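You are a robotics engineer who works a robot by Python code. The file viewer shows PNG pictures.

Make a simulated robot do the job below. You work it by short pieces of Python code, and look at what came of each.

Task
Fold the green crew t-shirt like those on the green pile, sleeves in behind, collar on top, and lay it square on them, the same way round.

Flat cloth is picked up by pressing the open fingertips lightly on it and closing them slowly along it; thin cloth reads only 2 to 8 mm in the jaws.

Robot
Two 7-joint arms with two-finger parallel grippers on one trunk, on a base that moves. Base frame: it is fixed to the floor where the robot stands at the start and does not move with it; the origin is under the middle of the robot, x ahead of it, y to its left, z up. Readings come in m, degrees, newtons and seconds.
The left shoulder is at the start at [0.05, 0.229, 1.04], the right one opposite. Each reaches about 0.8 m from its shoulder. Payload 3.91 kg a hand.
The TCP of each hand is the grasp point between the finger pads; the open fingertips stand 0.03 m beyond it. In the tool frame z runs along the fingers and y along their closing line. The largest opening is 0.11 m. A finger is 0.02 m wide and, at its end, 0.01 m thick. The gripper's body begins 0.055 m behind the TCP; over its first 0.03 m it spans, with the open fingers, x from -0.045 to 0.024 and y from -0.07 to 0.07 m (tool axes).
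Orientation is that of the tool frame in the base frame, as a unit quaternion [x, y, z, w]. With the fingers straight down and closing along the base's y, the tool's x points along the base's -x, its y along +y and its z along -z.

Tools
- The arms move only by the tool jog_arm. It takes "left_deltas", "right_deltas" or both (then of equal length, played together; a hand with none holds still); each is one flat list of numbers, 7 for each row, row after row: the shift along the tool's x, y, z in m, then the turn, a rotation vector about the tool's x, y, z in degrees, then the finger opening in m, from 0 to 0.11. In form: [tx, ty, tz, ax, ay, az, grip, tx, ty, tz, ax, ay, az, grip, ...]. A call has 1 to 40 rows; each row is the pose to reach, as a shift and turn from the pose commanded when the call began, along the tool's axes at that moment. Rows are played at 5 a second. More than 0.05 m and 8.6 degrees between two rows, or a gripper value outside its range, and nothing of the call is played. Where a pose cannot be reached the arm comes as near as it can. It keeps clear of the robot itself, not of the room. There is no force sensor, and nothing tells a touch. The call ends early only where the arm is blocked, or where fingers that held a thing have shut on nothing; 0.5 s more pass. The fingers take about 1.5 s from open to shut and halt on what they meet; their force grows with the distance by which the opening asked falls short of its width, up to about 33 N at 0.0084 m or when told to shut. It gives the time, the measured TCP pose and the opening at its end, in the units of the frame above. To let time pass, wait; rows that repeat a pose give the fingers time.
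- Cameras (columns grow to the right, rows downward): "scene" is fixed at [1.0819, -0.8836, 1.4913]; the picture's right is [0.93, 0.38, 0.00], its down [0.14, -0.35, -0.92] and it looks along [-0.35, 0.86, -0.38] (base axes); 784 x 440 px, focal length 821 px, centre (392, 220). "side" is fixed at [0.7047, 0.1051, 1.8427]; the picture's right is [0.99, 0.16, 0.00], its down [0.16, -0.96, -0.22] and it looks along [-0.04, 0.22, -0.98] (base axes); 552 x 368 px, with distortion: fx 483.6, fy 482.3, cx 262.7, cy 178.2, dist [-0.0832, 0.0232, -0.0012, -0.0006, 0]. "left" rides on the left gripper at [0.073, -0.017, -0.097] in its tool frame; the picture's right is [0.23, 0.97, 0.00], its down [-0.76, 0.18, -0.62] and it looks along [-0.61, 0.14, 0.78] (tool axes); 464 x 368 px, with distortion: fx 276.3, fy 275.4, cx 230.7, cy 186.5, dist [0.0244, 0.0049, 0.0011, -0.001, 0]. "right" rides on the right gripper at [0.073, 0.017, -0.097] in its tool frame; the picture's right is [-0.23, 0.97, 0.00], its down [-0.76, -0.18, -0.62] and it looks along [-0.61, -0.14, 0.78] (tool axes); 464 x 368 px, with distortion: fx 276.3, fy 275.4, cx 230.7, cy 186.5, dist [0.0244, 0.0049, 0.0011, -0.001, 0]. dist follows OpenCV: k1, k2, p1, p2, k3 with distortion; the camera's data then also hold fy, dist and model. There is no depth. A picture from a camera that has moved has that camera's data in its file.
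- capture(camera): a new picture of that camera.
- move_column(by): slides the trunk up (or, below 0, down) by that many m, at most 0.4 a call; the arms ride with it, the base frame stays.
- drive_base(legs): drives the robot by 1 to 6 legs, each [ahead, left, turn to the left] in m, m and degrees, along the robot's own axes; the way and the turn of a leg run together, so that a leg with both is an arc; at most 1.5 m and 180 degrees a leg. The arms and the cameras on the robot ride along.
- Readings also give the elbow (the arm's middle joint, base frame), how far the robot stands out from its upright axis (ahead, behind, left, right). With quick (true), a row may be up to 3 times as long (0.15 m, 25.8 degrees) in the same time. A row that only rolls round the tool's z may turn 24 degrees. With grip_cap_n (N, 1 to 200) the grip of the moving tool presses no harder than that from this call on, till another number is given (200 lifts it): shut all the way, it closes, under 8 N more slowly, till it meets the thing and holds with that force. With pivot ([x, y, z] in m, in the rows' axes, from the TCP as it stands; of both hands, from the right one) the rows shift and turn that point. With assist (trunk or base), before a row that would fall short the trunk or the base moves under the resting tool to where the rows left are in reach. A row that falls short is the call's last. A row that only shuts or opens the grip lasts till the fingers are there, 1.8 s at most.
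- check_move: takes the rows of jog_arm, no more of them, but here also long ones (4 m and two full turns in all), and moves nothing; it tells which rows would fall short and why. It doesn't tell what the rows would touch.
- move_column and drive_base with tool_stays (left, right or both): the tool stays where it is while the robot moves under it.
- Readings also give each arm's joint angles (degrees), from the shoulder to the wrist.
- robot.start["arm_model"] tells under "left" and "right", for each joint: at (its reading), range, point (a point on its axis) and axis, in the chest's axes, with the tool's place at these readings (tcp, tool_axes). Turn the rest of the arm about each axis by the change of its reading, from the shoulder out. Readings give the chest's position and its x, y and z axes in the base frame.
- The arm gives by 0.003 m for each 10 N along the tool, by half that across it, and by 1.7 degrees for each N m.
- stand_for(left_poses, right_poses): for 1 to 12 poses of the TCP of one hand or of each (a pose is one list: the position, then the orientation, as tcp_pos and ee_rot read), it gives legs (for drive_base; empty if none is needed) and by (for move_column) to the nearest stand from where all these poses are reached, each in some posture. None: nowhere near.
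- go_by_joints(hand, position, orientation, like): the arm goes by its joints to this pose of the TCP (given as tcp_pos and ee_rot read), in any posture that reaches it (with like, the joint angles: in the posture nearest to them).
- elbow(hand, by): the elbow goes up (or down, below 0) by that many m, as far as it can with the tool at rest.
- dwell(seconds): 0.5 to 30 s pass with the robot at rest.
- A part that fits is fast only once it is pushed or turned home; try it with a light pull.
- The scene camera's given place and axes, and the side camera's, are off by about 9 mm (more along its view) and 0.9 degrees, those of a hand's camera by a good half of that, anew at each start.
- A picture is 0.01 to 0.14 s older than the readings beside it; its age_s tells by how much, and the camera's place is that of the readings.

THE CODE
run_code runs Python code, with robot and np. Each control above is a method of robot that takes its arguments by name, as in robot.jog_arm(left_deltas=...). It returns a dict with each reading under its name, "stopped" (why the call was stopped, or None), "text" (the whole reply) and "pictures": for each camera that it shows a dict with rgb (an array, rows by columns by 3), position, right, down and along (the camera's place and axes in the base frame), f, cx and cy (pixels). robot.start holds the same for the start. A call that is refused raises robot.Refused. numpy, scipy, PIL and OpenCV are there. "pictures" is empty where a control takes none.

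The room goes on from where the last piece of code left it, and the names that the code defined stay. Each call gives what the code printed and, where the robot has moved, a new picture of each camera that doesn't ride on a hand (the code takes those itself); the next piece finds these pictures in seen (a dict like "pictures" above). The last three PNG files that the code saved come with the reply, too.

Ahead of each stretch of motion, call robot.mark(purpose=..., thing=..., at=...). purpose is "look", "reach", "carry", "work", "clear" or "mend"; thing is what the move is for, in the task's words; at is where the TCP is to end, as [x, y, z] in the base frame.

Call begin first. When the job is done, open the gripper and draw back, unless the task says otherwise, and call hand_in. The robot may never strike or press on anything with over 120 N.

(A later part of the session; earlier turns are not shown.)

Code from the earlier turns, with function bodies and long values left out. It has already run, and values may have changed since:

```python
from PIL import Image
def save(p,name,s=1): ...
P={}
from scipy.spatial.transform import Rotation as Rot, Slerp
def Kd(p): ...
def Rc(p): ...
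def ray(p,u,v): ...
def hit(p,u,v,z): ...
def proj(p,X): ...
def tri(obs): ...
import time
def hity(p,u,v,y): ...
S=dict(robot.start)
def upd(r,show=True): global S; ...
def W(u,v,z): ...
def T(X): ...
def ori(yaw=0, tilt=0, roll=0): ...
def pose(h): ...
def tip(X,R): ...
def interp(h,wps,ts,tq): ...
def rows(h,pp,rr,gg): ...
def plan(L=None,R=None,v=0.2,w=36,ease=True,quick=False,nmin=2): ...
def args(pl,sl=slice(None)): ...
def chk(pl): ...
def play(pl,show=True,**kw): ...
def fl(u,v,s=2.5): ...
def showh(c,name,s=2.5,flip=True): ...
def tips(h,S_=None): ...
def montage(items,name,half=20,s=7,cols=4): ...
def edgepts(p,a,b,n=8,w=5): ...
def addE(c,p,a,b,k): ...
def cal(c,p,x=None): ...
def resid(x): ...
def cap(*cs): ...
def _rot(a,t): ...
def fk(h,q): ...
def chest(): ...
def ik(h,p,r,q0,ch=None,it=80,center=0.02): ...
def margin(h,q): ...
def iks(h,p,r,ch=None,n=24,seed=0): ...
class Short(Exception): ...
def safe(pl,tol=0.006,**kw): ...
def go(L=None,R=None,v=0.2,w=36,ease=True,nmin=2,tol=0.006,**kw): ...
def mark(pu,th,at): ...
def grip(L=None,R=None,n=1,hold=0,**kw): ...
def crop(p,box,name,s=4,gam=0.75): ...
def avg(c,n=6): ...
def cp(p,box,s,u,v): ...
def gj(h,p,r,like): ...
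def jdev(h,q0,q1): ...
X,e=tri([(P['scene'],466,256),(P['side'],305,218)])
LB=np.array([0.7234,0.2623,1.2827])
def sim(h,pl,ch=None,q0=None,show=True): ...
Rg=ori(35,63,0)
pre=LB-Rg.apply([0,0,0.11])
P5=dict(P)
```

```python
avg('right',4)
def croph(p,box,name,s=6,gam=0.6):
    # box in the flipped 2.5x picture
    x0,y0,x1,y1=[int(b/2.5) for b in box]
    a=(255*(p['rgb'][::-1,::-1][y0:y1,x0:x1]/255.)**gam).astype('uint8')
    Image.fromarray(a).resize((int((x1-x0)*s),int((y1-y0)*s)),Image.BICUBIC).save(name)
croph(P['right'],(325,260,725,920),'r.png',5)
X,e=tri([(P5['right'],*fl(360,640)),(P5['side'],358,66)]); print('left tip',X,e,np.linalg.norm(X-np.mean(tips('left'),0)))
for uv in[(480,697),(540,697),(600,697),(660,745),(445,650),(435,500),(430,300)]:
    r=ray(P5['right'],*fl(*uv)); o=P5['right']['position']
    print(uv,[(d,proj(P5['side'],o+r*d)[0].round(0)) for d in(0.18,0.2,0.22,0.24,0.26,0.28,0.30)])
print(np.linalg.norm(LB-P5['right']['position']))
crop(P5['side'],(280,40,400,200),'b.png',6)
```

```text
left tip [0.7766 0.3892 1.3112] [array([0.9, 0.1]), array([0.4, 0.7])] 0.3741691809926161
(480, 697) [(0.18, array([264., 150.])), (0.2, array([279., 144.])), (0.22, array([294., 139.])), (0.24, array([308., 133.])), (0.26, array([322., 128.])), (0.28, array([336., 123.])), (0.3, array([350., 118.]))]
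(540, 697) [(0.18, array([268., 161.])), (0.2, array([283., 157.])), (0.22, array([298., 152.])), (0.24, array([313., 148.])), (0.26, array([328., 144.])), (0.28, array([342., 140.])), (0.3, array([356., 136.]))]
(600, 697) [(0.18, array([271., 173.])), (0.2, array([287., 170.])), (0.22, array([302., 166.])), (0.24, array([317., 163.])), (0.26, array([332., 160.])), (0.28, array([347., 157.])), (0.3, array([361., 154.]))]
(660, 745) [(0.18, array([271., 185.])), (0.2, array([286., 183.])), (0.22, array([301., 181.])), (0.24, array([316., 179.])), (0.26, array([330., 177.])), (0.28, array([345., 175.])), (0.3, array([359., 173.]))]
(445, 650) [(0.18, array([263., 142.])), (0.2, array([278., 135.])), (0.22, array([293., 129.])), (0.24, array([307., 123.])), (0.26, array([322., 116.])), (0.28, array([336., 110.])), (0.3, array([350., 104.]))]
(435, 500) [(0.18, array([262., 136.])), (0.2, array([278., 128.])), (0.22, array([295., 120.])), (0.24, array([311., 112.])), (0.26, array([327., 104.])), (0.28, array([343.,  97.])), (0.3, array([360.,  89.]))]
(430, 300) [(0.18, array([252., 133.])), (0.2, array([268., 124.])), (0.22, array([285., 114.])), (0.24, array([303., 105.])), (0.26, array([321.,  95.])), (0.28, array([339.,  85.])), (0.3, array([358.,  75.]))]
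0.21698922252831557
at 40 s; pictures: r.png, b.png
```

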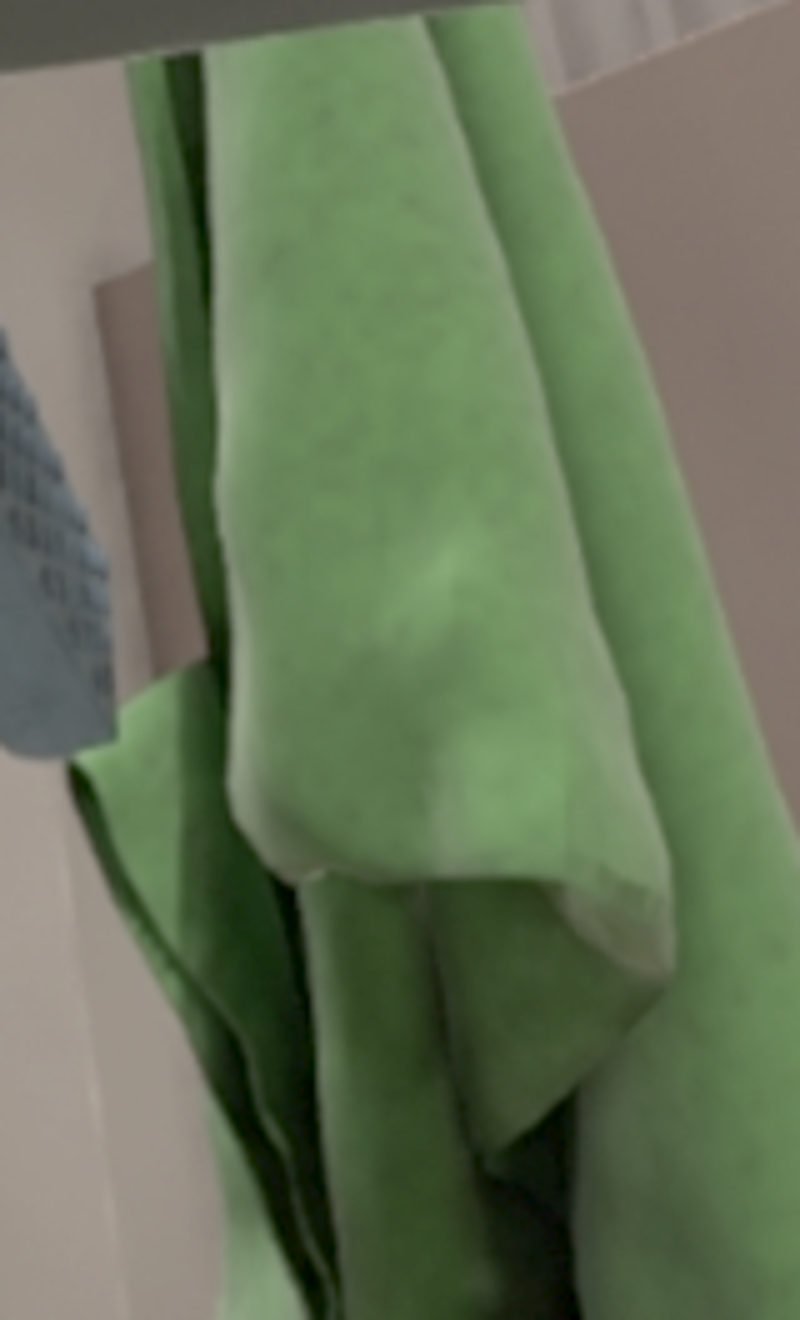

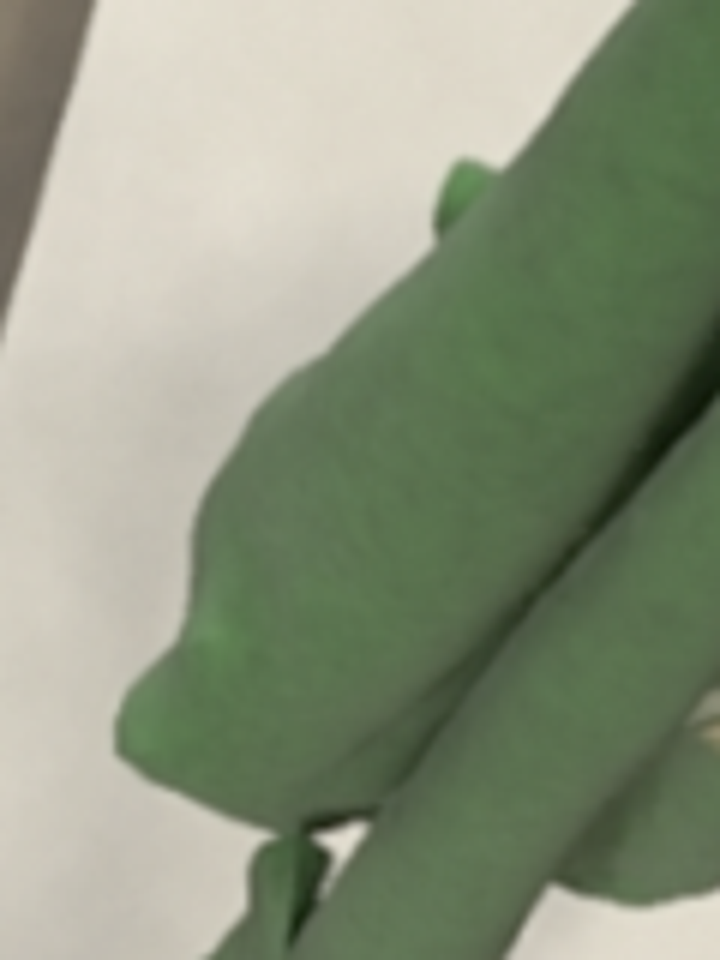

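```python
pL,_=pose('left')
mark('work','green crew t-shirt (turn the second hem corner to the right hand)',pL)
go(L=[(pL,ori(0,85,-85),0.0)],w=36)
time.sleep(2.5)
cap('right','scene','side','left'); P6=dict(P); showh('right','r.png',2.5); showh('left','l.png',2)
```

```text
t 42.8 stopped None base [0.2535, 0.0503, -6.0] chest [0.2527, 0.0471, 1.279] out [0.52, 0.3, 0.5, 0.3]
  left [0.7692, 0.3294, 1.6814] [-0.469, 0.568, -0.48, 0.476] open 0.004 q [-2.1, 138.1, 42.1, 78.9, 103.9, -45.9, 115.3] el [0.3701, 0.4641, 1.5179]
  right [0.6374, 0.2142, 1.3334] [-0.216, 0.826, 0.131, 0.504] open 0.0796 q [151.2, -8.4, -106.1, 104.1, -106.6, 45.4, -77.3] el [0.436, -0.1369, 1.543]
  err left [-0.0004 -0.0004  0.0001] 0.2 T [0.1185 0.3429 1.6814]
   ["left joints allow a turn about the tool's z of: [290.0, -60.0]"]
at 45 s; pictures: scene, side, r.png, l.png
```

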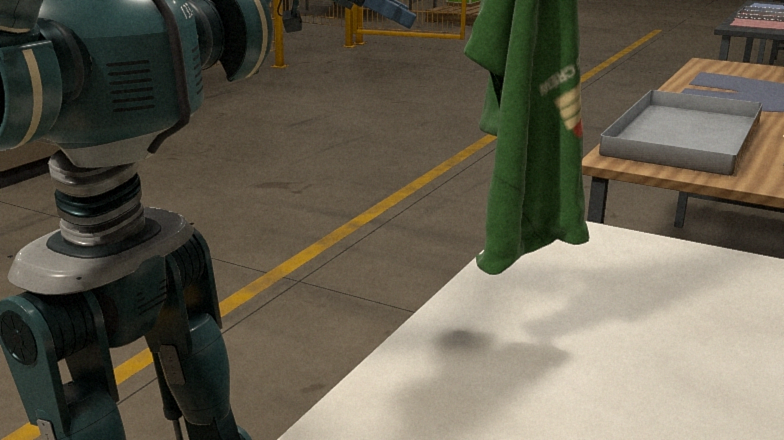

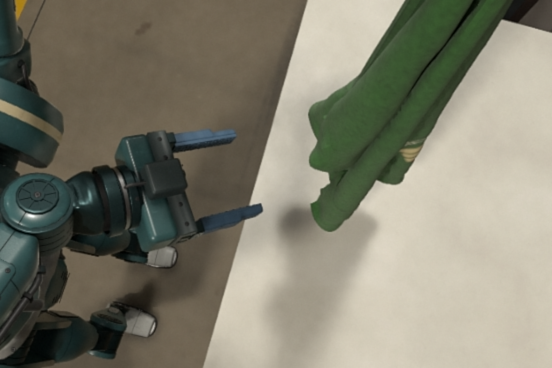

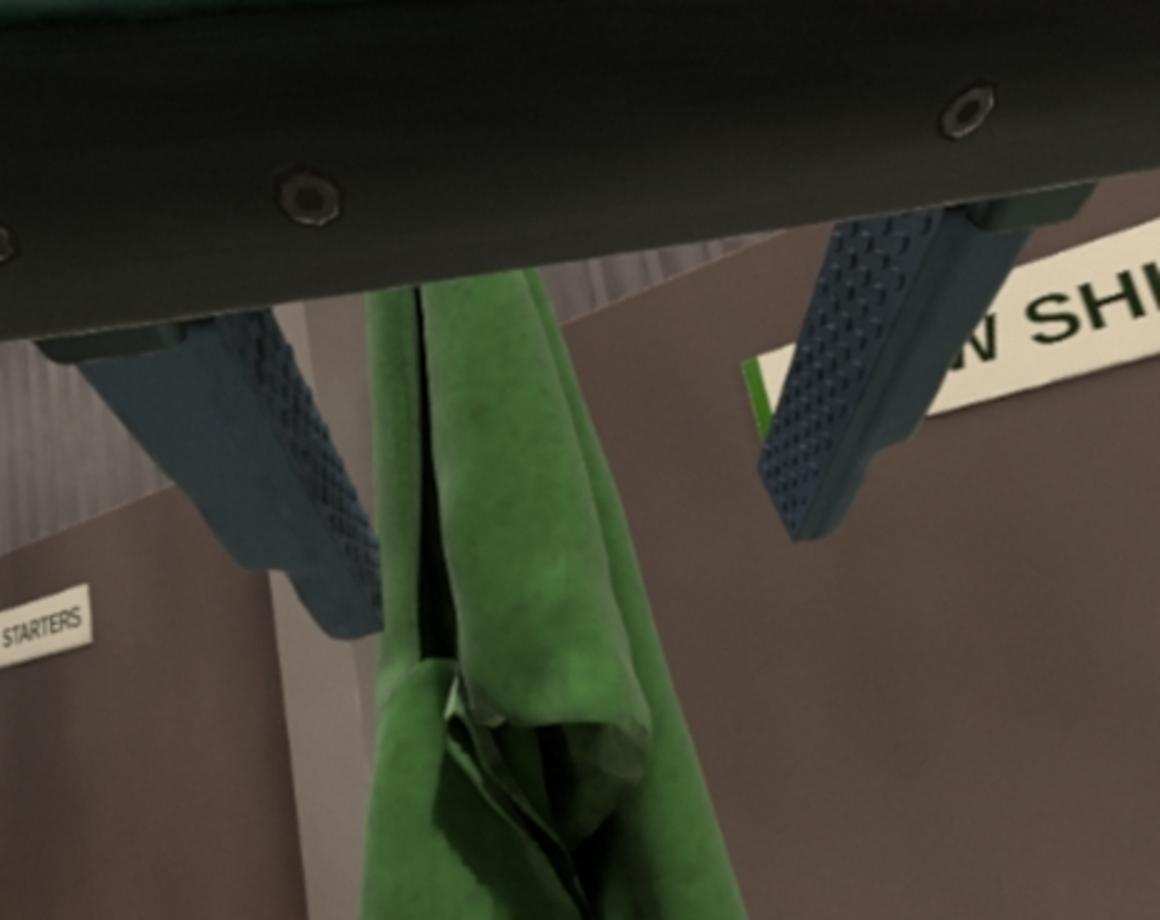

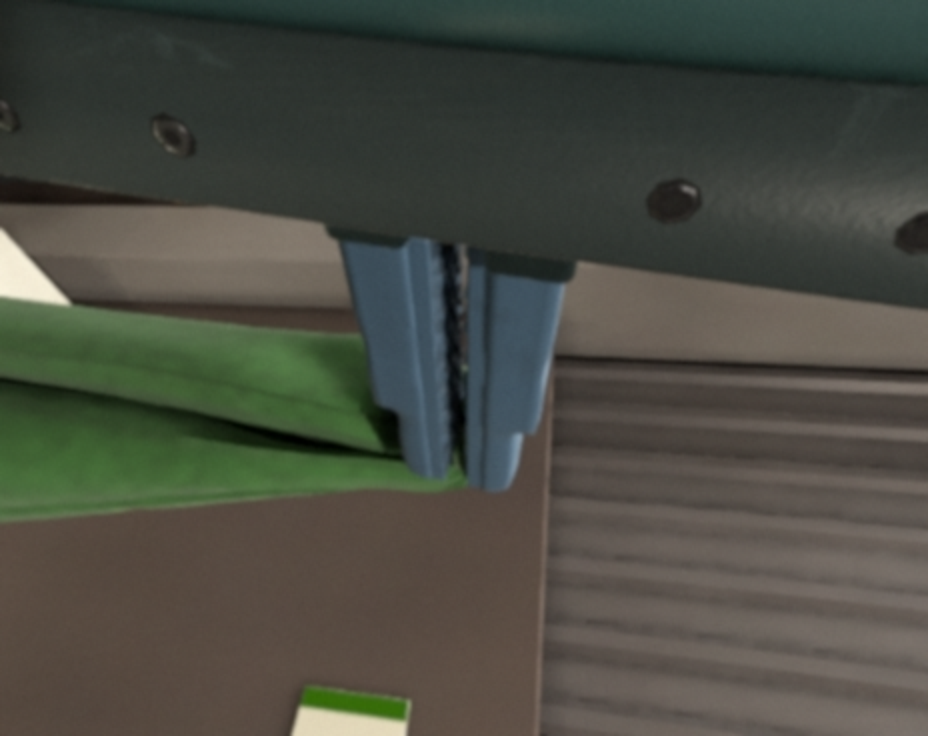

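```python
cap('right','scene','side'); P6=dict(P)
croph(P['right'],(325,560,725,920),'r.png',6)
crop(P['scene'],(440,0,620,280),'a.png',4); crop(P['side'],(290,60,440,240),'b.png',6)
print(tri([(P6['right'],*fl(447,715)),(P6['side'],309,113)]))
for uv in[(447,715),(480,780),(530,835),(580,905)]:
    r=ray(P6['right'],*fl(*uv)); o=P6['right']['position']
    print(uv)
    for d in(0.26,0.28,0.30,0.32,0.34): print('   ',d,o+r*d,proj(P6['side'],o+r*d)[0].round(0),proj(P6['scene'],o+r*d)[0].round(0))
```

```text
(array([0.7294, 0.3233, 1.2829]), [array([8.1, 0.5]), array([2. , 4.9])])
(447, 715)
    0.26 [0.7386 0.322  1.2801] [318. 121.] [477.  41.]
    0.28 [0.7547 0.3335 1.2776] [331. 115.] [490.  43.]
    0.3 [0.7708 0.3451 1.2752] [345. 110.] [502.  44.]
    0.32 [0.787  0.3566 1.2728] [358. 104.] [514.  45.]
    0.34 [0.8031 0.3682 1.2703] [371.  99.] [526.  47.]
(480, 780)
    0.26 [0.7396 0.3139 1.2577] [316. 133.] [475.  57.]
    0.28 [0.7558 0.3248 1.2535] [329. 128.] [488.  60.]
    0.3 [0.7721 0.3358 1.2494] [341. 123.] [500.  62.]
    0.32 [0.7883 0.3467 1.2452] [354. 119.] [512.  65.]
    0.34 [0.8045 0.3576 1.2411] [366. 114.] [524.  67.]
(530, 835)
    0.26 [0.7425 0.3004 1.2385] [315. 147.] [474.  72.]
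    0.28 [0.7589 0.3103 1.2329] [327. 143.] [486.  75.]
    0.3 [0.7754 0.3202 1.2272] [340. 140.] [498.  79.]
    0.32 [0.7918 0.3301 1.2216] [352. 136.] [510.  82.]
    0.34 [0.8083 0.34   1.216 ] [363. 133.] [522.  86.]
(580, 905)
    0.26 [0.742  0.2869 1.2175] [311. 161.] [470.  87.]
    0.28 [0.7584 0.2957 1.2102] [324. 158.] [482.  92.]
    0.3 [0.7748 0.3046 1.203 ] [335. 155.] [494.  97.]
    0.32 [0.7912 0.3134 1.1958] [347. 153.] [506. 101.]
    0.34 [0.8076 0.3223 1.1885] [358. 150.] [518. 106.]
at 45 s; pictures: r.png, a.png, b.png
```

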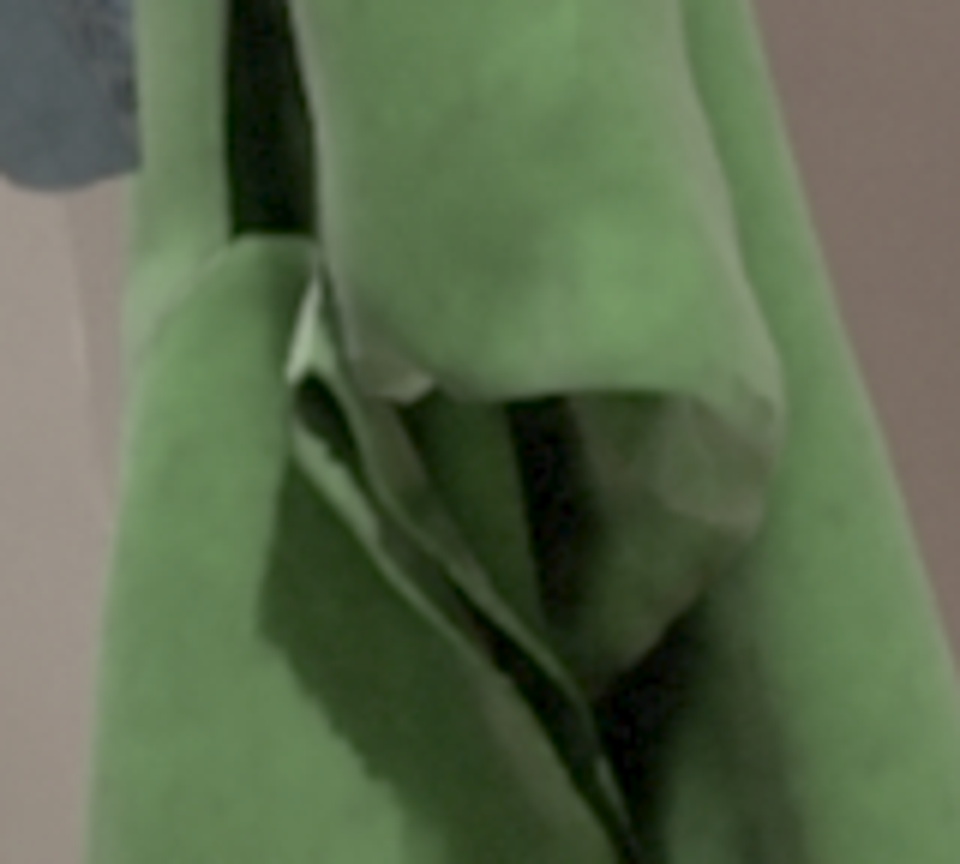

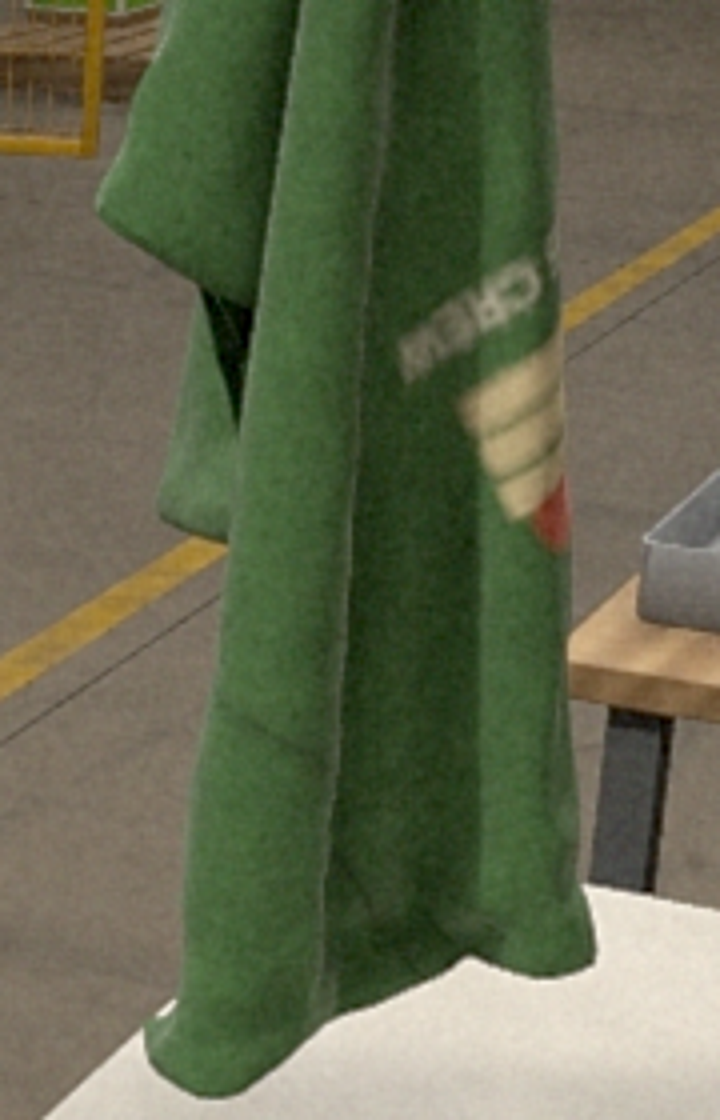

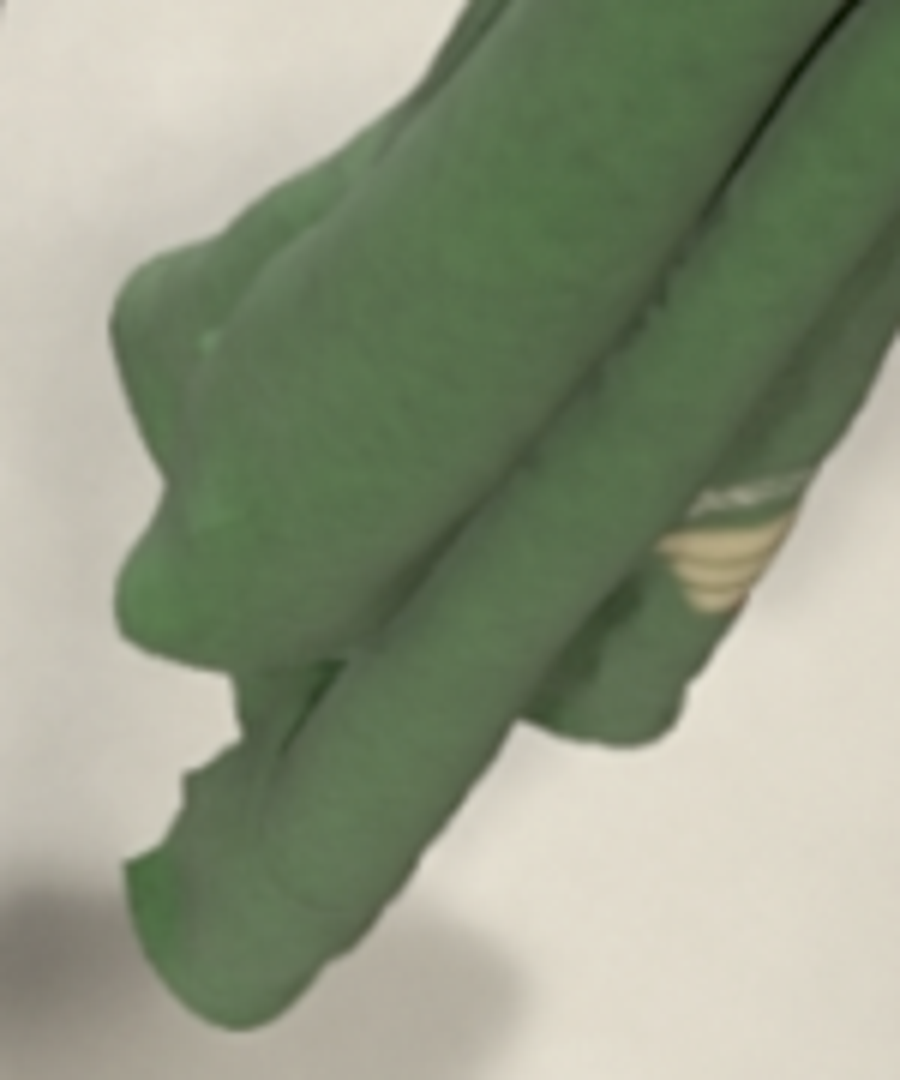

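```python
SL,e=tri([(P6['scene'],440+160/4-.5,512/4-.5),(P6['side'],290+112/6-.5,60+320/6-.5)]); print(SL,e,np.linalg.norm(SL-np.mean(tips('left'),0)))
for d in (0.7,0.72,0.74,0.76,0.78,0.8):
    r=ray(P6['scene'],480,128); o=P6['scene']['position']; 
for y in (0.3,0.32,0.34,0.36,0.38,0.4):
    X=hity(P6['scene'],480,128,y); print(X,(proj(P6['side'],X)[0]-[290,60]+.5)*6)
c,Rch=chest()
for dy in(0.10,0.14,0.18):
    ch=(c+Rch.apply([0,dy,0]),Rch)
    q,e,a,el=ik('left',*pose('left'),S['left_joint angles'],ch); print(dy,'L',q.round(0),round(e,4))
    for yaw in(25,40):
        q,e,a,el=ik('right',SL,ori(yaw,90,180),[100,10,-80,70,-110,45,100],ch); print('   R',yaw,q.round(0),round(e,4),el)
```

```text
[0.7309 0.3914 1.1282] [array([ 0., -0.]), array([-0.,  0.])] 0.5586419458361046
[0.7573 0.3    1.1535] [173.4412 636.3567]
[0.7517 0.32   1.1478] [160.0537 563.9278]
[0.7461 0.34   1.1421] [147.0029 493.5215]
[0.7406 0.36   1.1364] [134.2803 425.0746]
[0.735  0.38   1.1307] [121.8774 358.5253]
[0.7294 0.4    1.125 ] [109.7856 293.8127]
0.1 L [-21. 140.  75.  82.  80. -64. 131.] 0.0
   R 25 [  98.  -22. -125.   78. -163.   81.  128.] 0.1387 [0.5816 0.0154 1.3043]
   R 40 [ 109.  -22. -135.   86. -163.   70.  146.] 0.1447 [0.5721 0.0144 1.3583]
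0.14 L [-23. 145.  78.  82.  77. -67. 136.] 0.0
   R 25 [ 102.  -22. -128.   86. -163.   83.  132.] 0.0931 [0.5829 0.055  1.3268]
   R 40 [ 114.  -22. -138.   94. -163.   73.  153.] 0.1214 [0.5686 0.0542 1.3817]
0.18 L [-26. 146.  83.  81.  74. -70. 139.] 0.0332
   R 25 [ 107.  -22. -131.   94. -163.   85.  139.] 0.0595 [0.5821 0.0947 1.3508]
   R 40 [ 119.  -22. -142.  101. -163.   76.  159.] 0.1089 [0.5639 0.094  1.4027]
at 45 s; pictures: none, as the robot has not moved
```

```python
def bestik(h,p,r,ch,seeds):
    b=None
    for s in seeds:
        q,e,a,el=ik(h,p,r,s,ch,it=60)
        sc=margin(h,q) if(e<0.002 and a<1) else -100*e-a
        if b is None or sc>b[0]: b=(sc,q,el)
    return b
seedsR=[[70,0,-60,70,-120,45,90],[60,0,-50,70,60,-45,-90],[90,0,-80,80,-100,60,60]]
for dx,dy,dth in[(0,0.12,0),(0,0.2,0),(0,0.28,0),(-0.06,0.12,0),(0,0.1,15),(0,0.05,25),(0,0.15,20),(0,0.25,10)]:
    ch=(c+Rch.apply([dx,dy,0]),Rch*Rot.from_euler('z',dth,degrees=True))
    q,e,a,el=ik('left',*pose('left'),S['left_joint angles'],ch); print((dx,dy,dth),'L',q.round(0),round(e,4))
    for yaw in(20,45):
        sc,q,el=bestik('right',SL,ori(yaw,85,180),ch,seedsR); print('      R',yaw,round(sc,1),q.round(0),el.round(2))
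```

```text
(0, 0.12, 0) L [-22. 142.  77.  82.  79. -65. 134.] 0.0
      R 20 -0.7 [ 54. -22. -87.  77. -29. -77. -99.] [0.53 0.04 1.12]
      R 45 14.4 [ 61.  -9. -89.  88. -19. -51. -99.] [ 0.56 -0.03  1.13]
(0, 0.2, 0) L [-27. 146.  85.  80.  73. -72. 141.] 0.0575
      R 20 15.5 [  52.   -8.  -86.   97.  -29.  -80. -103.] [0.55 0.05 1.09]
      R 45 29.2 [  60.    6.  -88.  104.  -18.  -52. -101.] [ 0.57 -0.03  1.13]
(0, 0.28, 0) L [-29. 146.  88.  79.  69. -77. 149.] 0.1549
      R 20 29.9 [  50.    7.  -84.  112.  -29.  -80. -106.] [0.54 0.05 1.08]
      R 45 27.7 [  58.   21.  -86.  116.  -18.  -48. -102.] [ 0.55 -0.03  1.12]
(-0.06, 0.12, 0) L [-30. 146.  79.  72.  76. -61. 129.] 0.0118
      R 20 -0.6 [ 61. -22. -87.  67. -24. -68. -94.] [0.49 0.05 1.14]
      R 45 13.9 [ 65.  -9. -88.  77. -17. -41. -97.] [ 0.51 -0.02  1.15]
(0, 0.1, 15) L [-32. 146.  84.  73.  82. -56. 130.] 0.0757
      R 20 11.5 [ 55. -11. -83.  84. -30. -86. -99.] [0.58 0.05 1.11]
      R 45 26.4 [ 61.   3. -86.  96. -20. -61. -99.] [ 0.62 -0.03  1.13]
(0, 0.05, 25) L [-37. 146.  86.  66.  90. -47. 120.] 0.1318
      R 20 13.2 [ 58. -10. -81.  79. -29. -90. -97.] [0.6  0.05 1.12]
      R 45 28.5 [ 61.   6. -84.  93. -21. -66. -97.] [ 0.64 -0.02  1.13]
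(0, 0.15, 20) L [-33. 146.  88.  74.  79. -56. 137.] 0.1631
      R 20 24.3 [  49.    1.  -77.  101.  -35.  -90. -106.] [0.6  0.06 1.08]
      R 45 33.3 [  57.   17.  -83.  111.  -22.  -65. -100.] [ 0.64 -0.02  1.12]
(0, 0.25, 10) L [-30. 146.  89.  78.  72. -68. 148.] 0.1887
      R 20 29.6 [  46.   10.  -79.  114.  -33.  -85. -108.] [0.57 0.05 1.07]
      R 45 24.1 [  56.   26.  -84.  120.  -21.  -57. -102.] [ 0.59 -0.03  1.12]
at 45 s; pictures: none, as the robot has not moved
```

```python
q0=np.array(S['left_joint angles']); c,Rch=chest(); res=[]
def jdev2(h,q0,q1):
    ts=np.linspace(0,1,15); F=[fk(h,q0+(q1-q0)*t) for t in ts]; xs=np.array([f[0] for f in F]); a,b=xs[0],xs[-1]; d=(b-a); t=np.clip((xs-a)@d/(d@d),0,1)
    return np.linalg.norm(xs-a-t[:,None]*d,axis=1).max(), xs[:,2].min()-min(a[2],b[2])
for x in(0.42,0.5):
  for y in(0.45,0.55):
    for z in(0.28,0.34):
      for tilt in(85,105):
        for yaw in(10,30):
          p=c+Rch.apply([x,y,z]); r=ori(yaw,tilt,-85)
          for s in([100,75,-50,90,80,-70,110],[60,70,-10,90,80,-70,110]):
            q,e,a,el=ik('left',p,r,s,center=0.002,it=40)
            if e<0.002 and q[1]<88: res.append((jdev2('left',q0,q),x,y,z,tilt,yaw,q,p,r))
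res.sort(key=lambda b:b[0][0]-2*b[0][1])
for b in res[:15]: print(np.round(b[0],3),b[1:6],b[6].round(0))
```

```text
[0.055 0.   ] (0.42, 0.55, 0.28, 105, 10) [ 37.  78.  24. 102.  60. -50. 100.]
[ 0.062 -0.002] (0.42, 0.55, 0.28, 105, 30) [ 56.  84.  -4. 109.  31. -60. 126.]
[ 0.081 -0.002] (0.42, 0.45, 0.28, 105, 10) [ 58.  84.  -4. 117.  47. -56. 125.]
[ 0.105 -0.017] (0.42, 0.55, 0.28, 85, 10) [ 84.  73. -10.  92.  62. -80.  93.]
[ 0.099 -0.026] (0.42, 0.55, 0.34, 105, 10) [ 83.  75. -13.  92.  60. -57.  96.]
[ 0.138 -0.012] (0.5, 0.55, 0.28, 105, 10) [ 68.  70.  -9.  91.  52. -46.  98.]
[ 0.13  -0.028] (0.42, 0.55, 0.28, 85, 10) [108.  83. -45.  92.  71. -70.  98.]
[ 0.116 -0.038] (0.42, 0.55, 0.28, 85, 30) [ 91.  71. -24.  99.  40. -87. 108.]
[ 0.128 -0.038] (0.42, 0.55, 0.34, 105, 10) [105.  83. -44.  92.  65. -49. 101.]
[ 0.17  -0.021] (0.5, 0.55, 0.28, 105, 10) [ 94.  82. -49.  91.  56. -35. 110.]
[ 0.136 -0.038] (0.42, 0.45, 0.28, 105, 30) [ 78.  70. -21. 120.  21. -81. 126.]
[ 0.146 -0.035] (0.42, 0.45, 0.28, 85, 10) [ 91.  69. -21. 107.  57. -87. 110.]
[ 0.119 -0.049] (0.42, 0.55, 0.34, 105, 30) [ 87.  70. -19.  99.  30. -69. 109.]
[ 0.15  -0.034] (0.5, 0.55, 0.28, 105, 30) [ 74.  66. -20.  96.  20. -58. 118.]
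[ 0.172 -0.032] (0.5, 0.45, 0.28, 105, 10) [ 72.  65. -16. 105.  36. -57. 115.]
at 45 s; pictures: none, as the robot has not moved
```

```python
p=c+Rch.apply([0.43,0.55,0.31]); r=ori(12,108,-85)
q,e,a,el=ik('left',p,r,[45,78,15,100,60,-50,100],center=0.002,it=40); print(q.round(0),e,jdev2('left',q0,q),T(p))
mark('carry','green crew t-shirt (to the free part of the table)',p)
gj('left',p,r,q)
```

```text
[ 60.  83.  -2.  98.  57. -45. 106.] 1.6653345369377348e-16 (np.float64(0.07099946460384639), np.float64(-0.00153576202704514)) [0.0643 0.5592 1.5891]
Traceback (most recent call last):
  File "code31", line 5, in <module>
    gj('left',p,r,q)
    ~~^^^^^^^^^^^^^^
  File "code17", line 3, in gj
    res=robot.go_by_joints(hand=h,position=[float(x) for x in p],orientation=[float(x) for x in r.as_quat()],like=[float(x) for x in like]); upd(res); return res
Refused: it found no way there; nothing moved
at 45 s; pictures: scene, side
```

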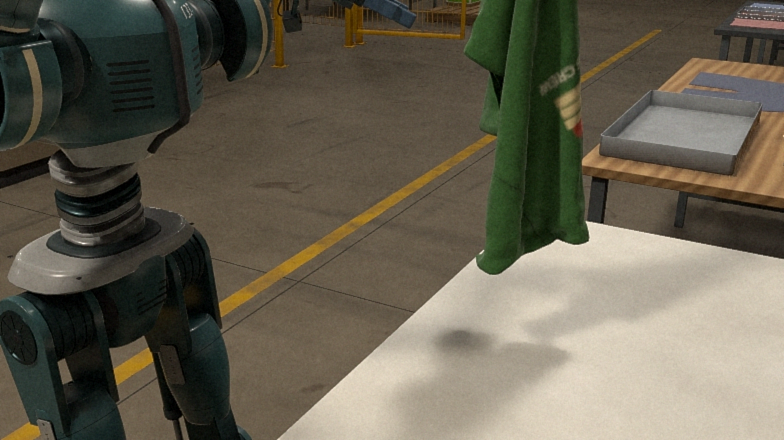

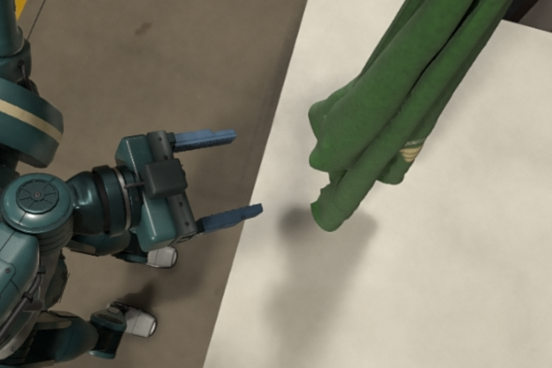

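```python
mark('reach','green crew t-shirt (top of the sleeve)',SL+[0,0,0.02])
upd(robot.drive_base(legs=[[0,0.12,0]],tool_stays='left'))
cap('right','scene','side'); showh('right','r.png',2.5)
p0,r0=pose('right')
for yaw,tilt in((35,85),(45,80),(35,70)):
    Rg=ori(yaw,tilt,180); pre=SL+[0,0,0.025]-Rg.apply([0,0,0.11])
    pl=plan(R=[((p0+pre)/2,ori((35+yaw)/2,(63+tilt)/2,90),0.09),(pre,Rg,0.1)]); print(yaw,tilt,pre); chk(pl)
```

```text
t 48.0 stopped None base [0.2665, 0.1645, -6.2] chest [0.2646, 0.1668, 1.28] out [0.52, 0.3, 0.46, 0.3]
  left [0.7691, 0.33, 1.6811] [-0.47, 0.567, -0.479, 0.477] open 0.004 q [-9.4, 146.6, 56.3, 82.7, 90.4, -54.0, 135.1] el [0.4078, 0.5398, 1.5418]
  right [0.6496, 0.334, 1.3331] [-0.216, 0.826, 0.131, 0.504] open 0.0796 q [151.2, -8.5, -106.2, 104.2, -106.8, 45.4, -77.1] el [0.448, -0.0171, 1.543]
35 85 [0.6353 0.3378 1.1627]
check 26 rows: right hand would fall short: row 24, 25, 26 (row 24: the arm would meet the robot's body; short by 0.004 m and 4.0 degrees; another posture of the arm reaches the last pose; with assist the robot looks for a place from which the rows are in reach)
45 80 [0.6471 0.3228 1.1723]
check 25 rows: right hand would fall short: row 21, 22, 23, 24, 25 (row 21: the arm would meet the robot's body; short by 0.003 m and 3.0 degrees; another posture of the arm reaches the last pose; with assist the robot looks for a place from which the rows are in reach)
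35 70 [0.6408 0.3408 1.1908]
check 26 rows: right hand would fall short: row 26 (row 26: the arm would meet the robot's body; short by 0.0 m and 62.0 degrees; another posture of the arm reaches the last pose; with assist the robot looks for a place from which the rows are in reach)
at 49 s; pictures: scene, side, r.png
```

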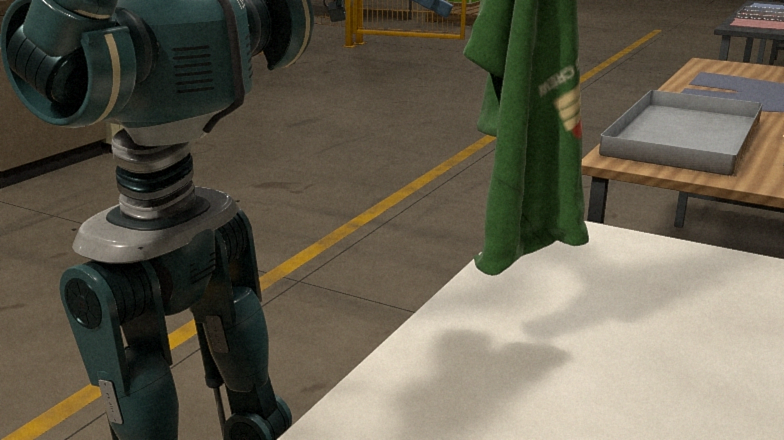

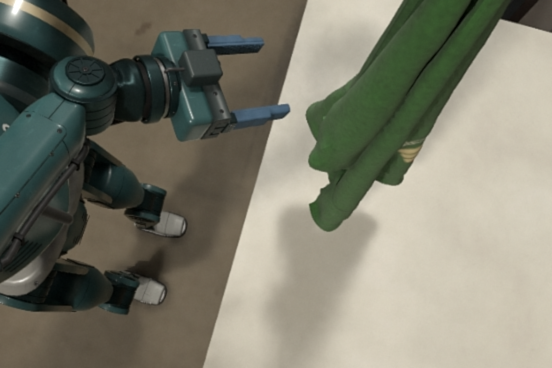

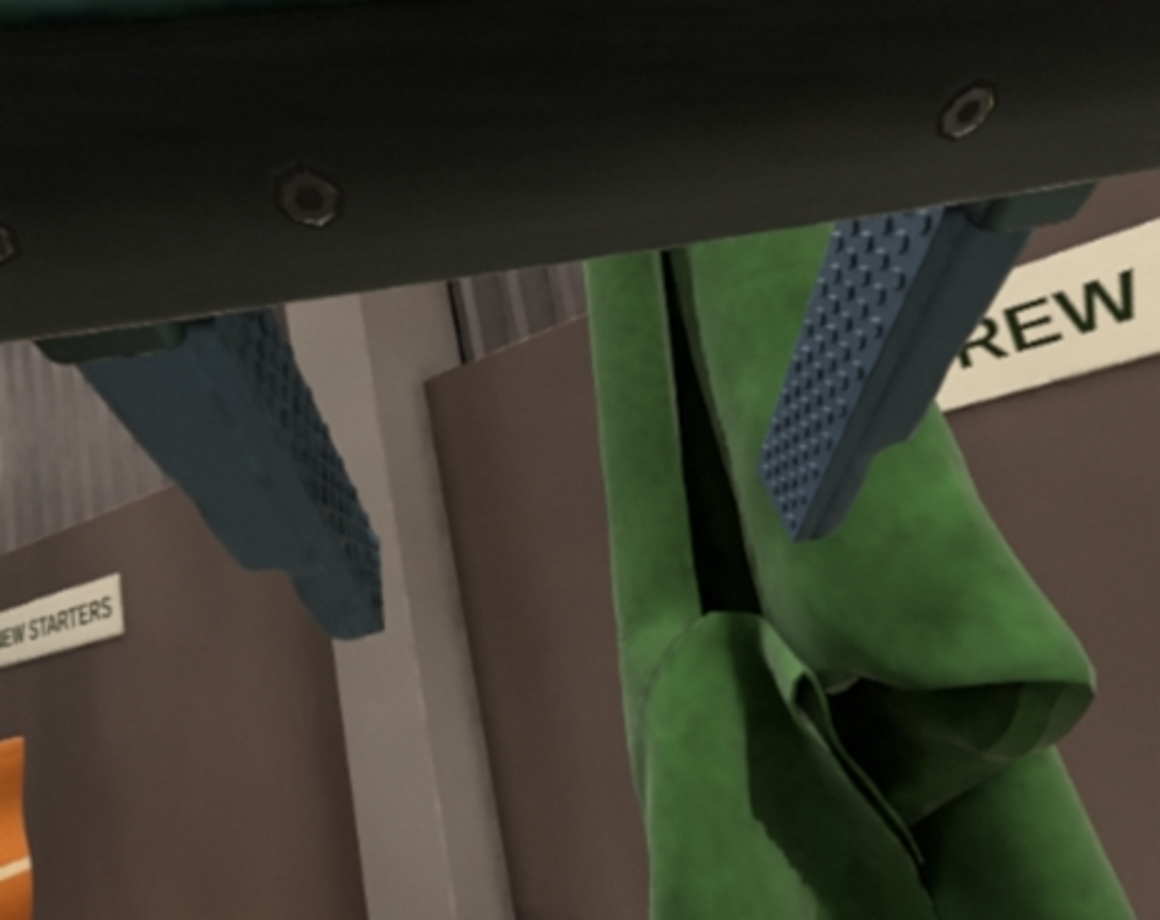

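```python
P7=dict(P)
print('cuff lower corner',tri([(P6['right'],*fl(447,715)),(P7['right'],*fl(797,680))]))
print('armpit top',tri([(P6['right'],*fl(421,659)),(P7['right'],*fl(703,614))]))
print('notch',tri([(P6['right'],*fl(503,720)),(P7['right'],*fl(858,681))]))
print('seam low',tri([(P6['right'],*fl(575,848)),(P7['right'],*fl(912,826))]))
TG=np.array([0.755,0.355,1.135]); c,Rch=chest(); q0=np.array(S['right_joint angles'])
for yaw,tilt in((35,130),(45,130),(45,120)):
  for roll in(-90,90):
    Rg=ori(yaw,tilt,roll); pre=TG-Rg.apply([0,0,0.11]); print(yaw,tilt,roll,pre)
    o=iks('right',pre,Rg,n=16)
    for q,el in o: print('        dev',np.round(jdev2('right',q0,q),3))
```

```text
cuff lower corner (array([0.7375, 0.3215, 1.2785]), [array([-0.1, -2.1]), array([0.5, 2.6])])
armpit top (array([0.7654, 0.3492, 1.2974]), [array([-0.1, -1.4]), array([0.3, 1.7])])
notch (array([0.7504, 0.3077, 1.2729]), [array([-0.1, -0.9]), array([0.3, 1.1])])
seam low (array([0.7847, 0.3071, 1.2203]), [array([0.1, 2.5]), array([-0.8, -3.1])])
35 130 -90 [0.6815 0.3138 1.0643]
   [  35.   -6.  -92.   68. -107.  -69.   41.] margin 17.0 elbow [ 0.472 -0.033  1.03 ]
        dev [0.121 0.   ]
35 130 90 [0.6815 0.3138 1.0643]
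   [  31.   -6.  -85.   68. -114.  -65. -137.] margin 17.0 elbow [ 0.453 -0.03   1.018]
        dev [0.124 0.   ]
45 130 -90 [0.6898 0.3017 1.0643]
   [  40.   -1.  -94.   70. -109.  -65.   52.] margin 22.0 elbow [ 0.49  -0.061  1.041]
   [  56.   -6. -118.   70.  -83.  -83.   50.] margin 17.0 elbow [ 0.545 -0.043  1.102]
        dev [0.107 0.   ]
        dev [0.104 0.   ]
45 130 90 [0.6898 0.3017 1.0643]
   [  37.   -1.  -89.   70. -114.  -62. -126.] margin 22.0 elbow [ 0.477 -0.06   1.031]
        dev [0.109 0.   ]
45 120 -90 [0.6813 0.2947 1.08  ]
   [ 40.   6. -92.  87. -96. -54.  38.] margin 29.0 elbow [ 0.489 -0.097  1.042]
        dev [0.105 0.   ]
45 120 90 [0.6813 0.2947 1.08  ]
   [  27.    4.  -76.   87. -113.  -41. -137.] margin 27.0 elbow [ 0.434 -0.085  1.005]
   [ -7. -21. -32.  87. 133. -32. -61.] margin 2.0 elbow [0.284 0.058 0.995]
        dev [0.114 0.   ]
        dev [0.245 0.   ]
at 49 s; pictures: none, as the robot has not moved
```

```python
Rg=ori(45,128,-90); pre=TG-Rg.apply([0,0,0.115])
q,e,a,el=ik('right',pre,Rg,[42,0,-95,72,-105,-64,50],center=0.002)
mx=0
for t in np.linspace(0,1,9):
    x,R,pts,_=fk('right',q0+(q-q0)*t); f=c+Rch.apply(x+R[:,2]*0.03); print(t,f); mx=max(mx,f[0])
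```

```text
0.0 [0.6731 0.3468 1.3196]
0.125 [0.658  0.3935 1.2759]
0.25 [0.6412 0.4298 1.2543]
0.375 [0.6339 0.4513 1.2482]
0.5 [0.6415 0.4554 1.2459]
0.625 [0.6621 0.4415 1.2348]
0.75 [0.6876 0.4109 1.2053]
0.875 [0.7055 0.3666 1.1535]
1.0 [0.7031 0.3126 1.0827]
at 49 s; pictures: none, as the robot has not moved
```

```python
pre=TG-Rg.apply([0,0,0.15])
q,e,a,el=ik('right',pre,Rg,q,center=0.002); print(q.round(0),e)
print([ (c+Rch.apply((lambda f:f[0]+f[1][:,2]*.03)(fk('right',q0+(q-q0)*t)))).round(3) for t in(0.6,0.7,0.8,0.9,1)])
mark('reach','green crew t-shirt (top of the sleeve)',TG)
gj('right',pre,Rg,q)
cap('right','scene','side'); P8=dict(P)
def showr(c,name,k,s=2.5,gam=0.8):
    a=(255*(np.rot90(P[c]['rgb'],k)/255.)**gam).astype('uint8'); Image.fromarray(a).resize((int(a.shape[1]*s),int(a.shape[0]*s)),Image.BICUBIC).save(name)
showh('right','r.png',2.5)
print((np.array([464,368])-proj(P['right'],[TG,SL])-.5)*2.5)
```

```text
[  37.    4.  -96.   76. -109.  -66.   50.] 2.6910028968576024e-16
[array([0.658, 0.434, 1.226]), array([0.675, 0.411, 1.203]), array([0.689, 0.379, 1.168]), array([0.693, 0.34 , 1.119]), array([0.682, 0.295, 1.061])]
Traceback (most recent call last):
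  File "code35", line 6, in <module>
    gj('right',pre,Rg,q)
    ~~^^^^^^^^^^^^^^^^^^
  File "code17", line 3, in gj
    res=robot.go_by_joints(hand=h,position=[float(x) for x in p],orientation=[float(x) for x in r.as_quat()],like=[float(x) for x in like]); upd(res); return res
Refused: it found no way there; nothing moved
at 49 s; pictures: scene, side
```

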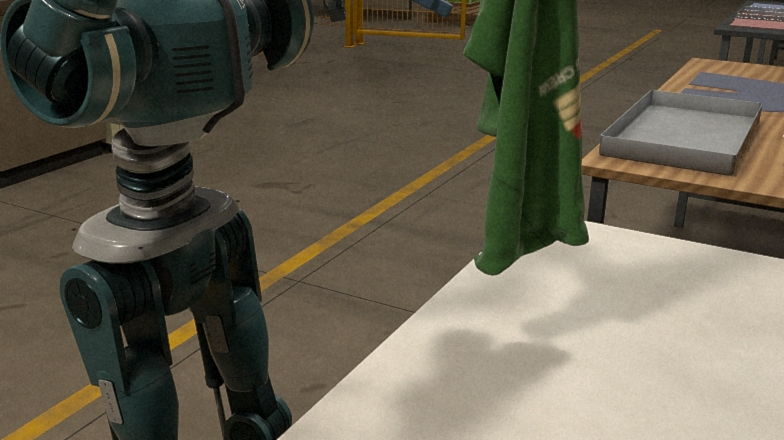

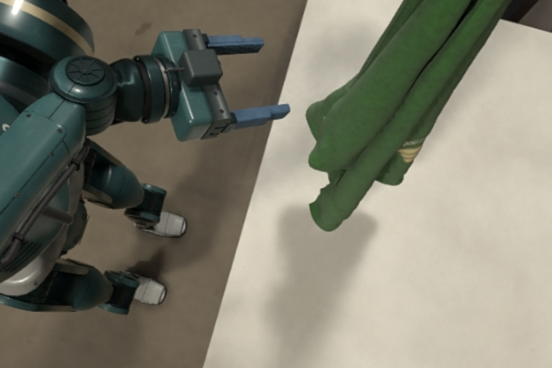

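```python
p0,r0=pose('right')
for roll in(-90,90):
  for yaw,tilt in((45,128),(55,125),(65,125)):
    Rg=ori(yaw,tilt,roll); pre=TG-Rg.apply([0,0,0.12])
    mid=np.array([0.665,0.27,1.2])
    pl=plan(R=[(mid,ori(60,90,roll/2),0.07),(pre,Rg,0.055)]); print(roll,yaw,tilt,pre); chk(pl)
```

```text
-90 45 128 [0.6818 0.2951 1.0611]
check 18 rows: right hand would fall short: row 6, 7, 8, 9, 10, 11, 12, 13, 14, 15, 16, 17, 18 (row 6: joint 5 at its end (1 is at the shoulder); short by 0.019 m and 8.0 degrees; another posture of the arm reaches the last pose; with assist the robot looks for a place from which the rows are in reach)
-90 55 125 [0.6909 0.2805 1.0662]
check 17 rows: right hand would fall short: row 5, 6, 7, 8, 9, 10, 11, 12, 13, 14, 15, 16, 17 (row 5: joint 5 at its end (1 is at the shoulder); short by 0.005 m and 2.0 degrees; another posture of the arm reaches the last pose; with assist the robot looks for a place from which the rows are in reach)
-90 65 125 [0.7048 0.2705 1.0662]
check 17 rows: right hand would fall short: row 6, 7, 8, 9, 10, 11, 12, 13, 14, 15, 16, 17 (row 6: joint 5 at its end (1 is at the shoulder); short by 0.02 m and 8.0 degrees; another posture of the arm reaches the last pose; with assist the robot looks for a place from which the rows are in reach)
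90 45 128 [0.6818 0.2951 1.0611]
check 16 rows: right hand would fall short: row 6, 7, 8, 9, 10, 11, 12, 13, 14, 15, 16 (row 6: joint 5 at its end (1 is at the shoulder); short by 0.017 m and 7.0 degrees; another posture of the arm reaches the last pose; with assist the robot looks for a place from which the rows are in reach)
90 55 125 [0.6909 0.2805 1.0662]
check 16 rows: right hand would fall short: row 6, 7, 8, 9, 10, 11, 12, 13 (row 6: joint 5 at its end (1 is at the shoulder); short by 0.017 m and 7.0 degrees; another posture of the arm reaches the last pose; with assist the robot looks for a place from which the rows are in reach)
90 65 125 [0.7048 0.2705 1.0662]
check 16 rows: right hand would fall short: row 6, 7, 8, 9 (row 6: joint 5 at its end (1 is at the shoulder); short by 0.019 m and 7.0 degrees; another posture of the arm reaches the last pose; with assist the robot looks for a place from which the rows are in reach)
at 49 s; pictures: scene, side
```

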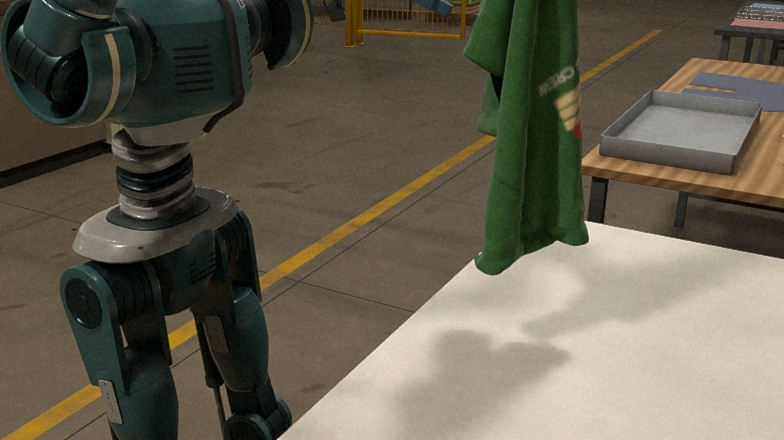

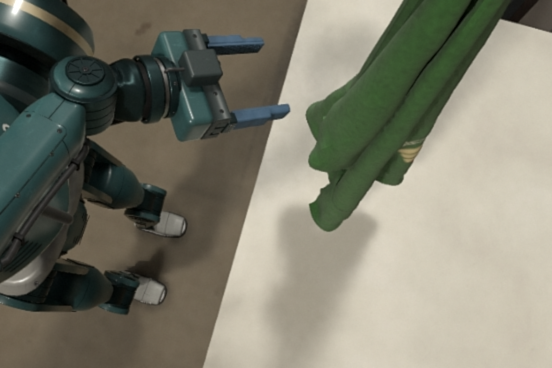

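```python
def tryj(h,p,r,like=None):
    try:
        kw={} if like is None else {'like':[float(x) for x in like]}
        res=robot.go_by_joints(hand=h,position=[float(x) for x in p],orientation=[float(x) for x in r.as_quat()],**kw); upd(res); return True
    except robot.Refused as e:
        print('refused',e); return False
done=False
for yaw,tilt,d,sh in((45,128,0.13,0),(55,125,0.13,0),(65,125,0.13,0),(65,125,0.13,-0.05),(75,120,0.13,-0.1)):
    Rg=ori(yaw,tilt,-90); pre=TG-Rg.apply([0,0,d])+[0,sh,0]
    for s in([42,0,-95,72,-105,-64,50],[65,0,-125,72,-75,-84,50]):
        q,e,a,el=ik('right',pre,Rg,s,center=0.002)
        wr=min(fk('right',q0+(q-q0)*t)[2][5][0] for t in np.linspace(0,1,11))
        print(yaw,tilt,sh,q.round(0),round(e,4),'wrist min x',round(wr,3))
        if e<0.002 and tryj('right',pre,Rg,q): done=True; break
    if done: break
```

```text
45 128 0 [  39.    2.  -95.   75. -107.  -65.   49.] 0.0 wrist min x 0.227
refused it found no way there; nothing moved
45 128 0 [  51.   -1. -112.   75.  -90.  -78.   47.] 0.0 wrist min x 0.227
refused it found no way there; nothing moved
55 125 0 [  45.    8.  -98.   80. -108.  -59.   60.] 0.0 wrist min x 0.227
refused it found no way there; nothing moved
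55 125 0 [  58.    4. -115.   80.  -91.  -73.   57.] 0.0 wrist min x 0.227
refused it found no way there; nothing moved
65 125 0 [  51.   10. -102.   76. -113.  -60.   76.] 0.0 wrist min x 0.227
refused it found no way there; nothing moved
65 125 0 [  62.    6. -118.   76.  -98.  -71.   73.] 0.0 wrist min x 0.227
refused it found no way there; nothing moved
65 125 -0.05 [  52.   18. -103.   82. -115.  -62.   78.] 0.0 wrist min x 0.227
refused it found no way there; nothing moved
65 125 -0.05 [  63.   14. -119.   82. -100.  -73.   75.] 0.0 wrist min x 0.227
refused it found no way there; nothing moved
75 120 -0.1 [  62.   27. -109.   84. -122.  -62.   97.] 0.0 wrist min x 0.227
refused it found no way there; nothing moved
75 120 -0.1 [  72.   23. -124.   84. -110.  -71.   92.] 0.0 wrist min x 0.227
refused it found no way there; nothing moved
at 49 s; pictures: scene, side
```

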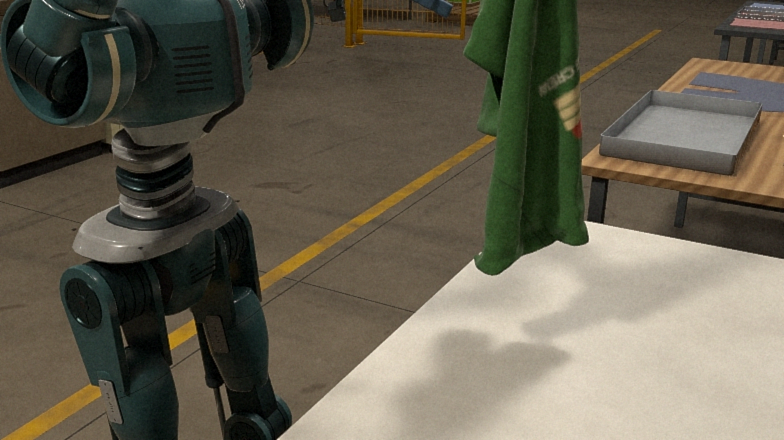

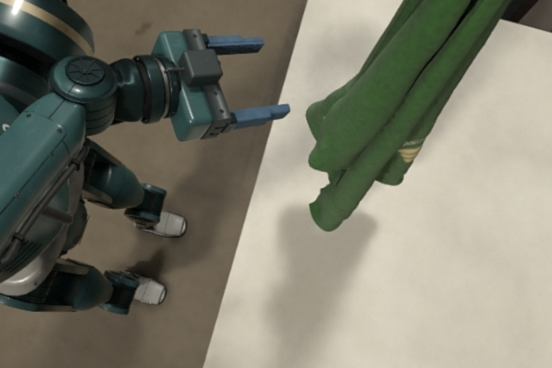

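```python
cands={}
for roll in(90,-90):
  for my,mt in((75,80),(90,85)):
    Rg=ori(45,128,roll); pre=TG-Rg.apply([0,0,0.12])
    pl=plan(R=[(np.array([0.645,0.26,1.24]),ori(my,mt-10,roll/3),0.07),(np.array([0.65,0.25,1.13]),ori(my,mt+20,2*roll/3),0.06),(pre,Rg,0.055)],w=40); print(roll,my,mt); chk(pl); cands[roll,my]=pl
sim('right',cands[90,90]);
```

```text
90 75 80
check 17 rows: every row is in reach
90 90 85
check 19 rows: every row is in reach
-90 75 80
check 21 rows: right hand would fall short: row 11, 12, 13, 14, 15, 16, 17, 18, 19, 20, 21 (row 11: joint 5, 7 at its end (1 is at the shoulder); short by 0.016 m and 5.0 degrees; another posture of the arm reaches the last pose; with assist the robot looks for a place from which the rows are in reach)
-90 90 85
check 24 rows: right hand would fall short: row 13, 14, 15, 16, 17, 18, 19, 20, 21, 22, 23, 24 (row 13: joint 5, 7 at its end (1 is at the shoulder); short by 0.016 m and 5.0 degrees; another posture of the arm reaches the last pose; with assist the robot looks for a place from which the rows are in reach)
0 [ 138.   -3.  -99.  107. -115.   52.  -81.] 0.0 0.0 [ 0.5  -0.05  1.51]
4 [ 105.   22.  -91.  119. -124.   29. -105.] 0.0 0.0 [ 0.57 -0.19  1.35]
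8 [  97.   26. -110.  112. -114.  -16. -117.] 0.0 0.0 [ 0.56 -0.21  1.31]
12 [  67.   24. -105.  100. -119.  -37. -115.] 0.0 0.0 [ 0.54 -0.2   1.16]
16 [  39.    8.  -90.   82. -115.  -53. -128.] 0.0 0.0 [ 0.48 -0.11  1.04]
18 [  35.    1.  -88.   75. -114.  -60. -129.] 0.0 0.0 [ 0.47 -0.07  1.03]
at 49 s; pictures: scene, side
```

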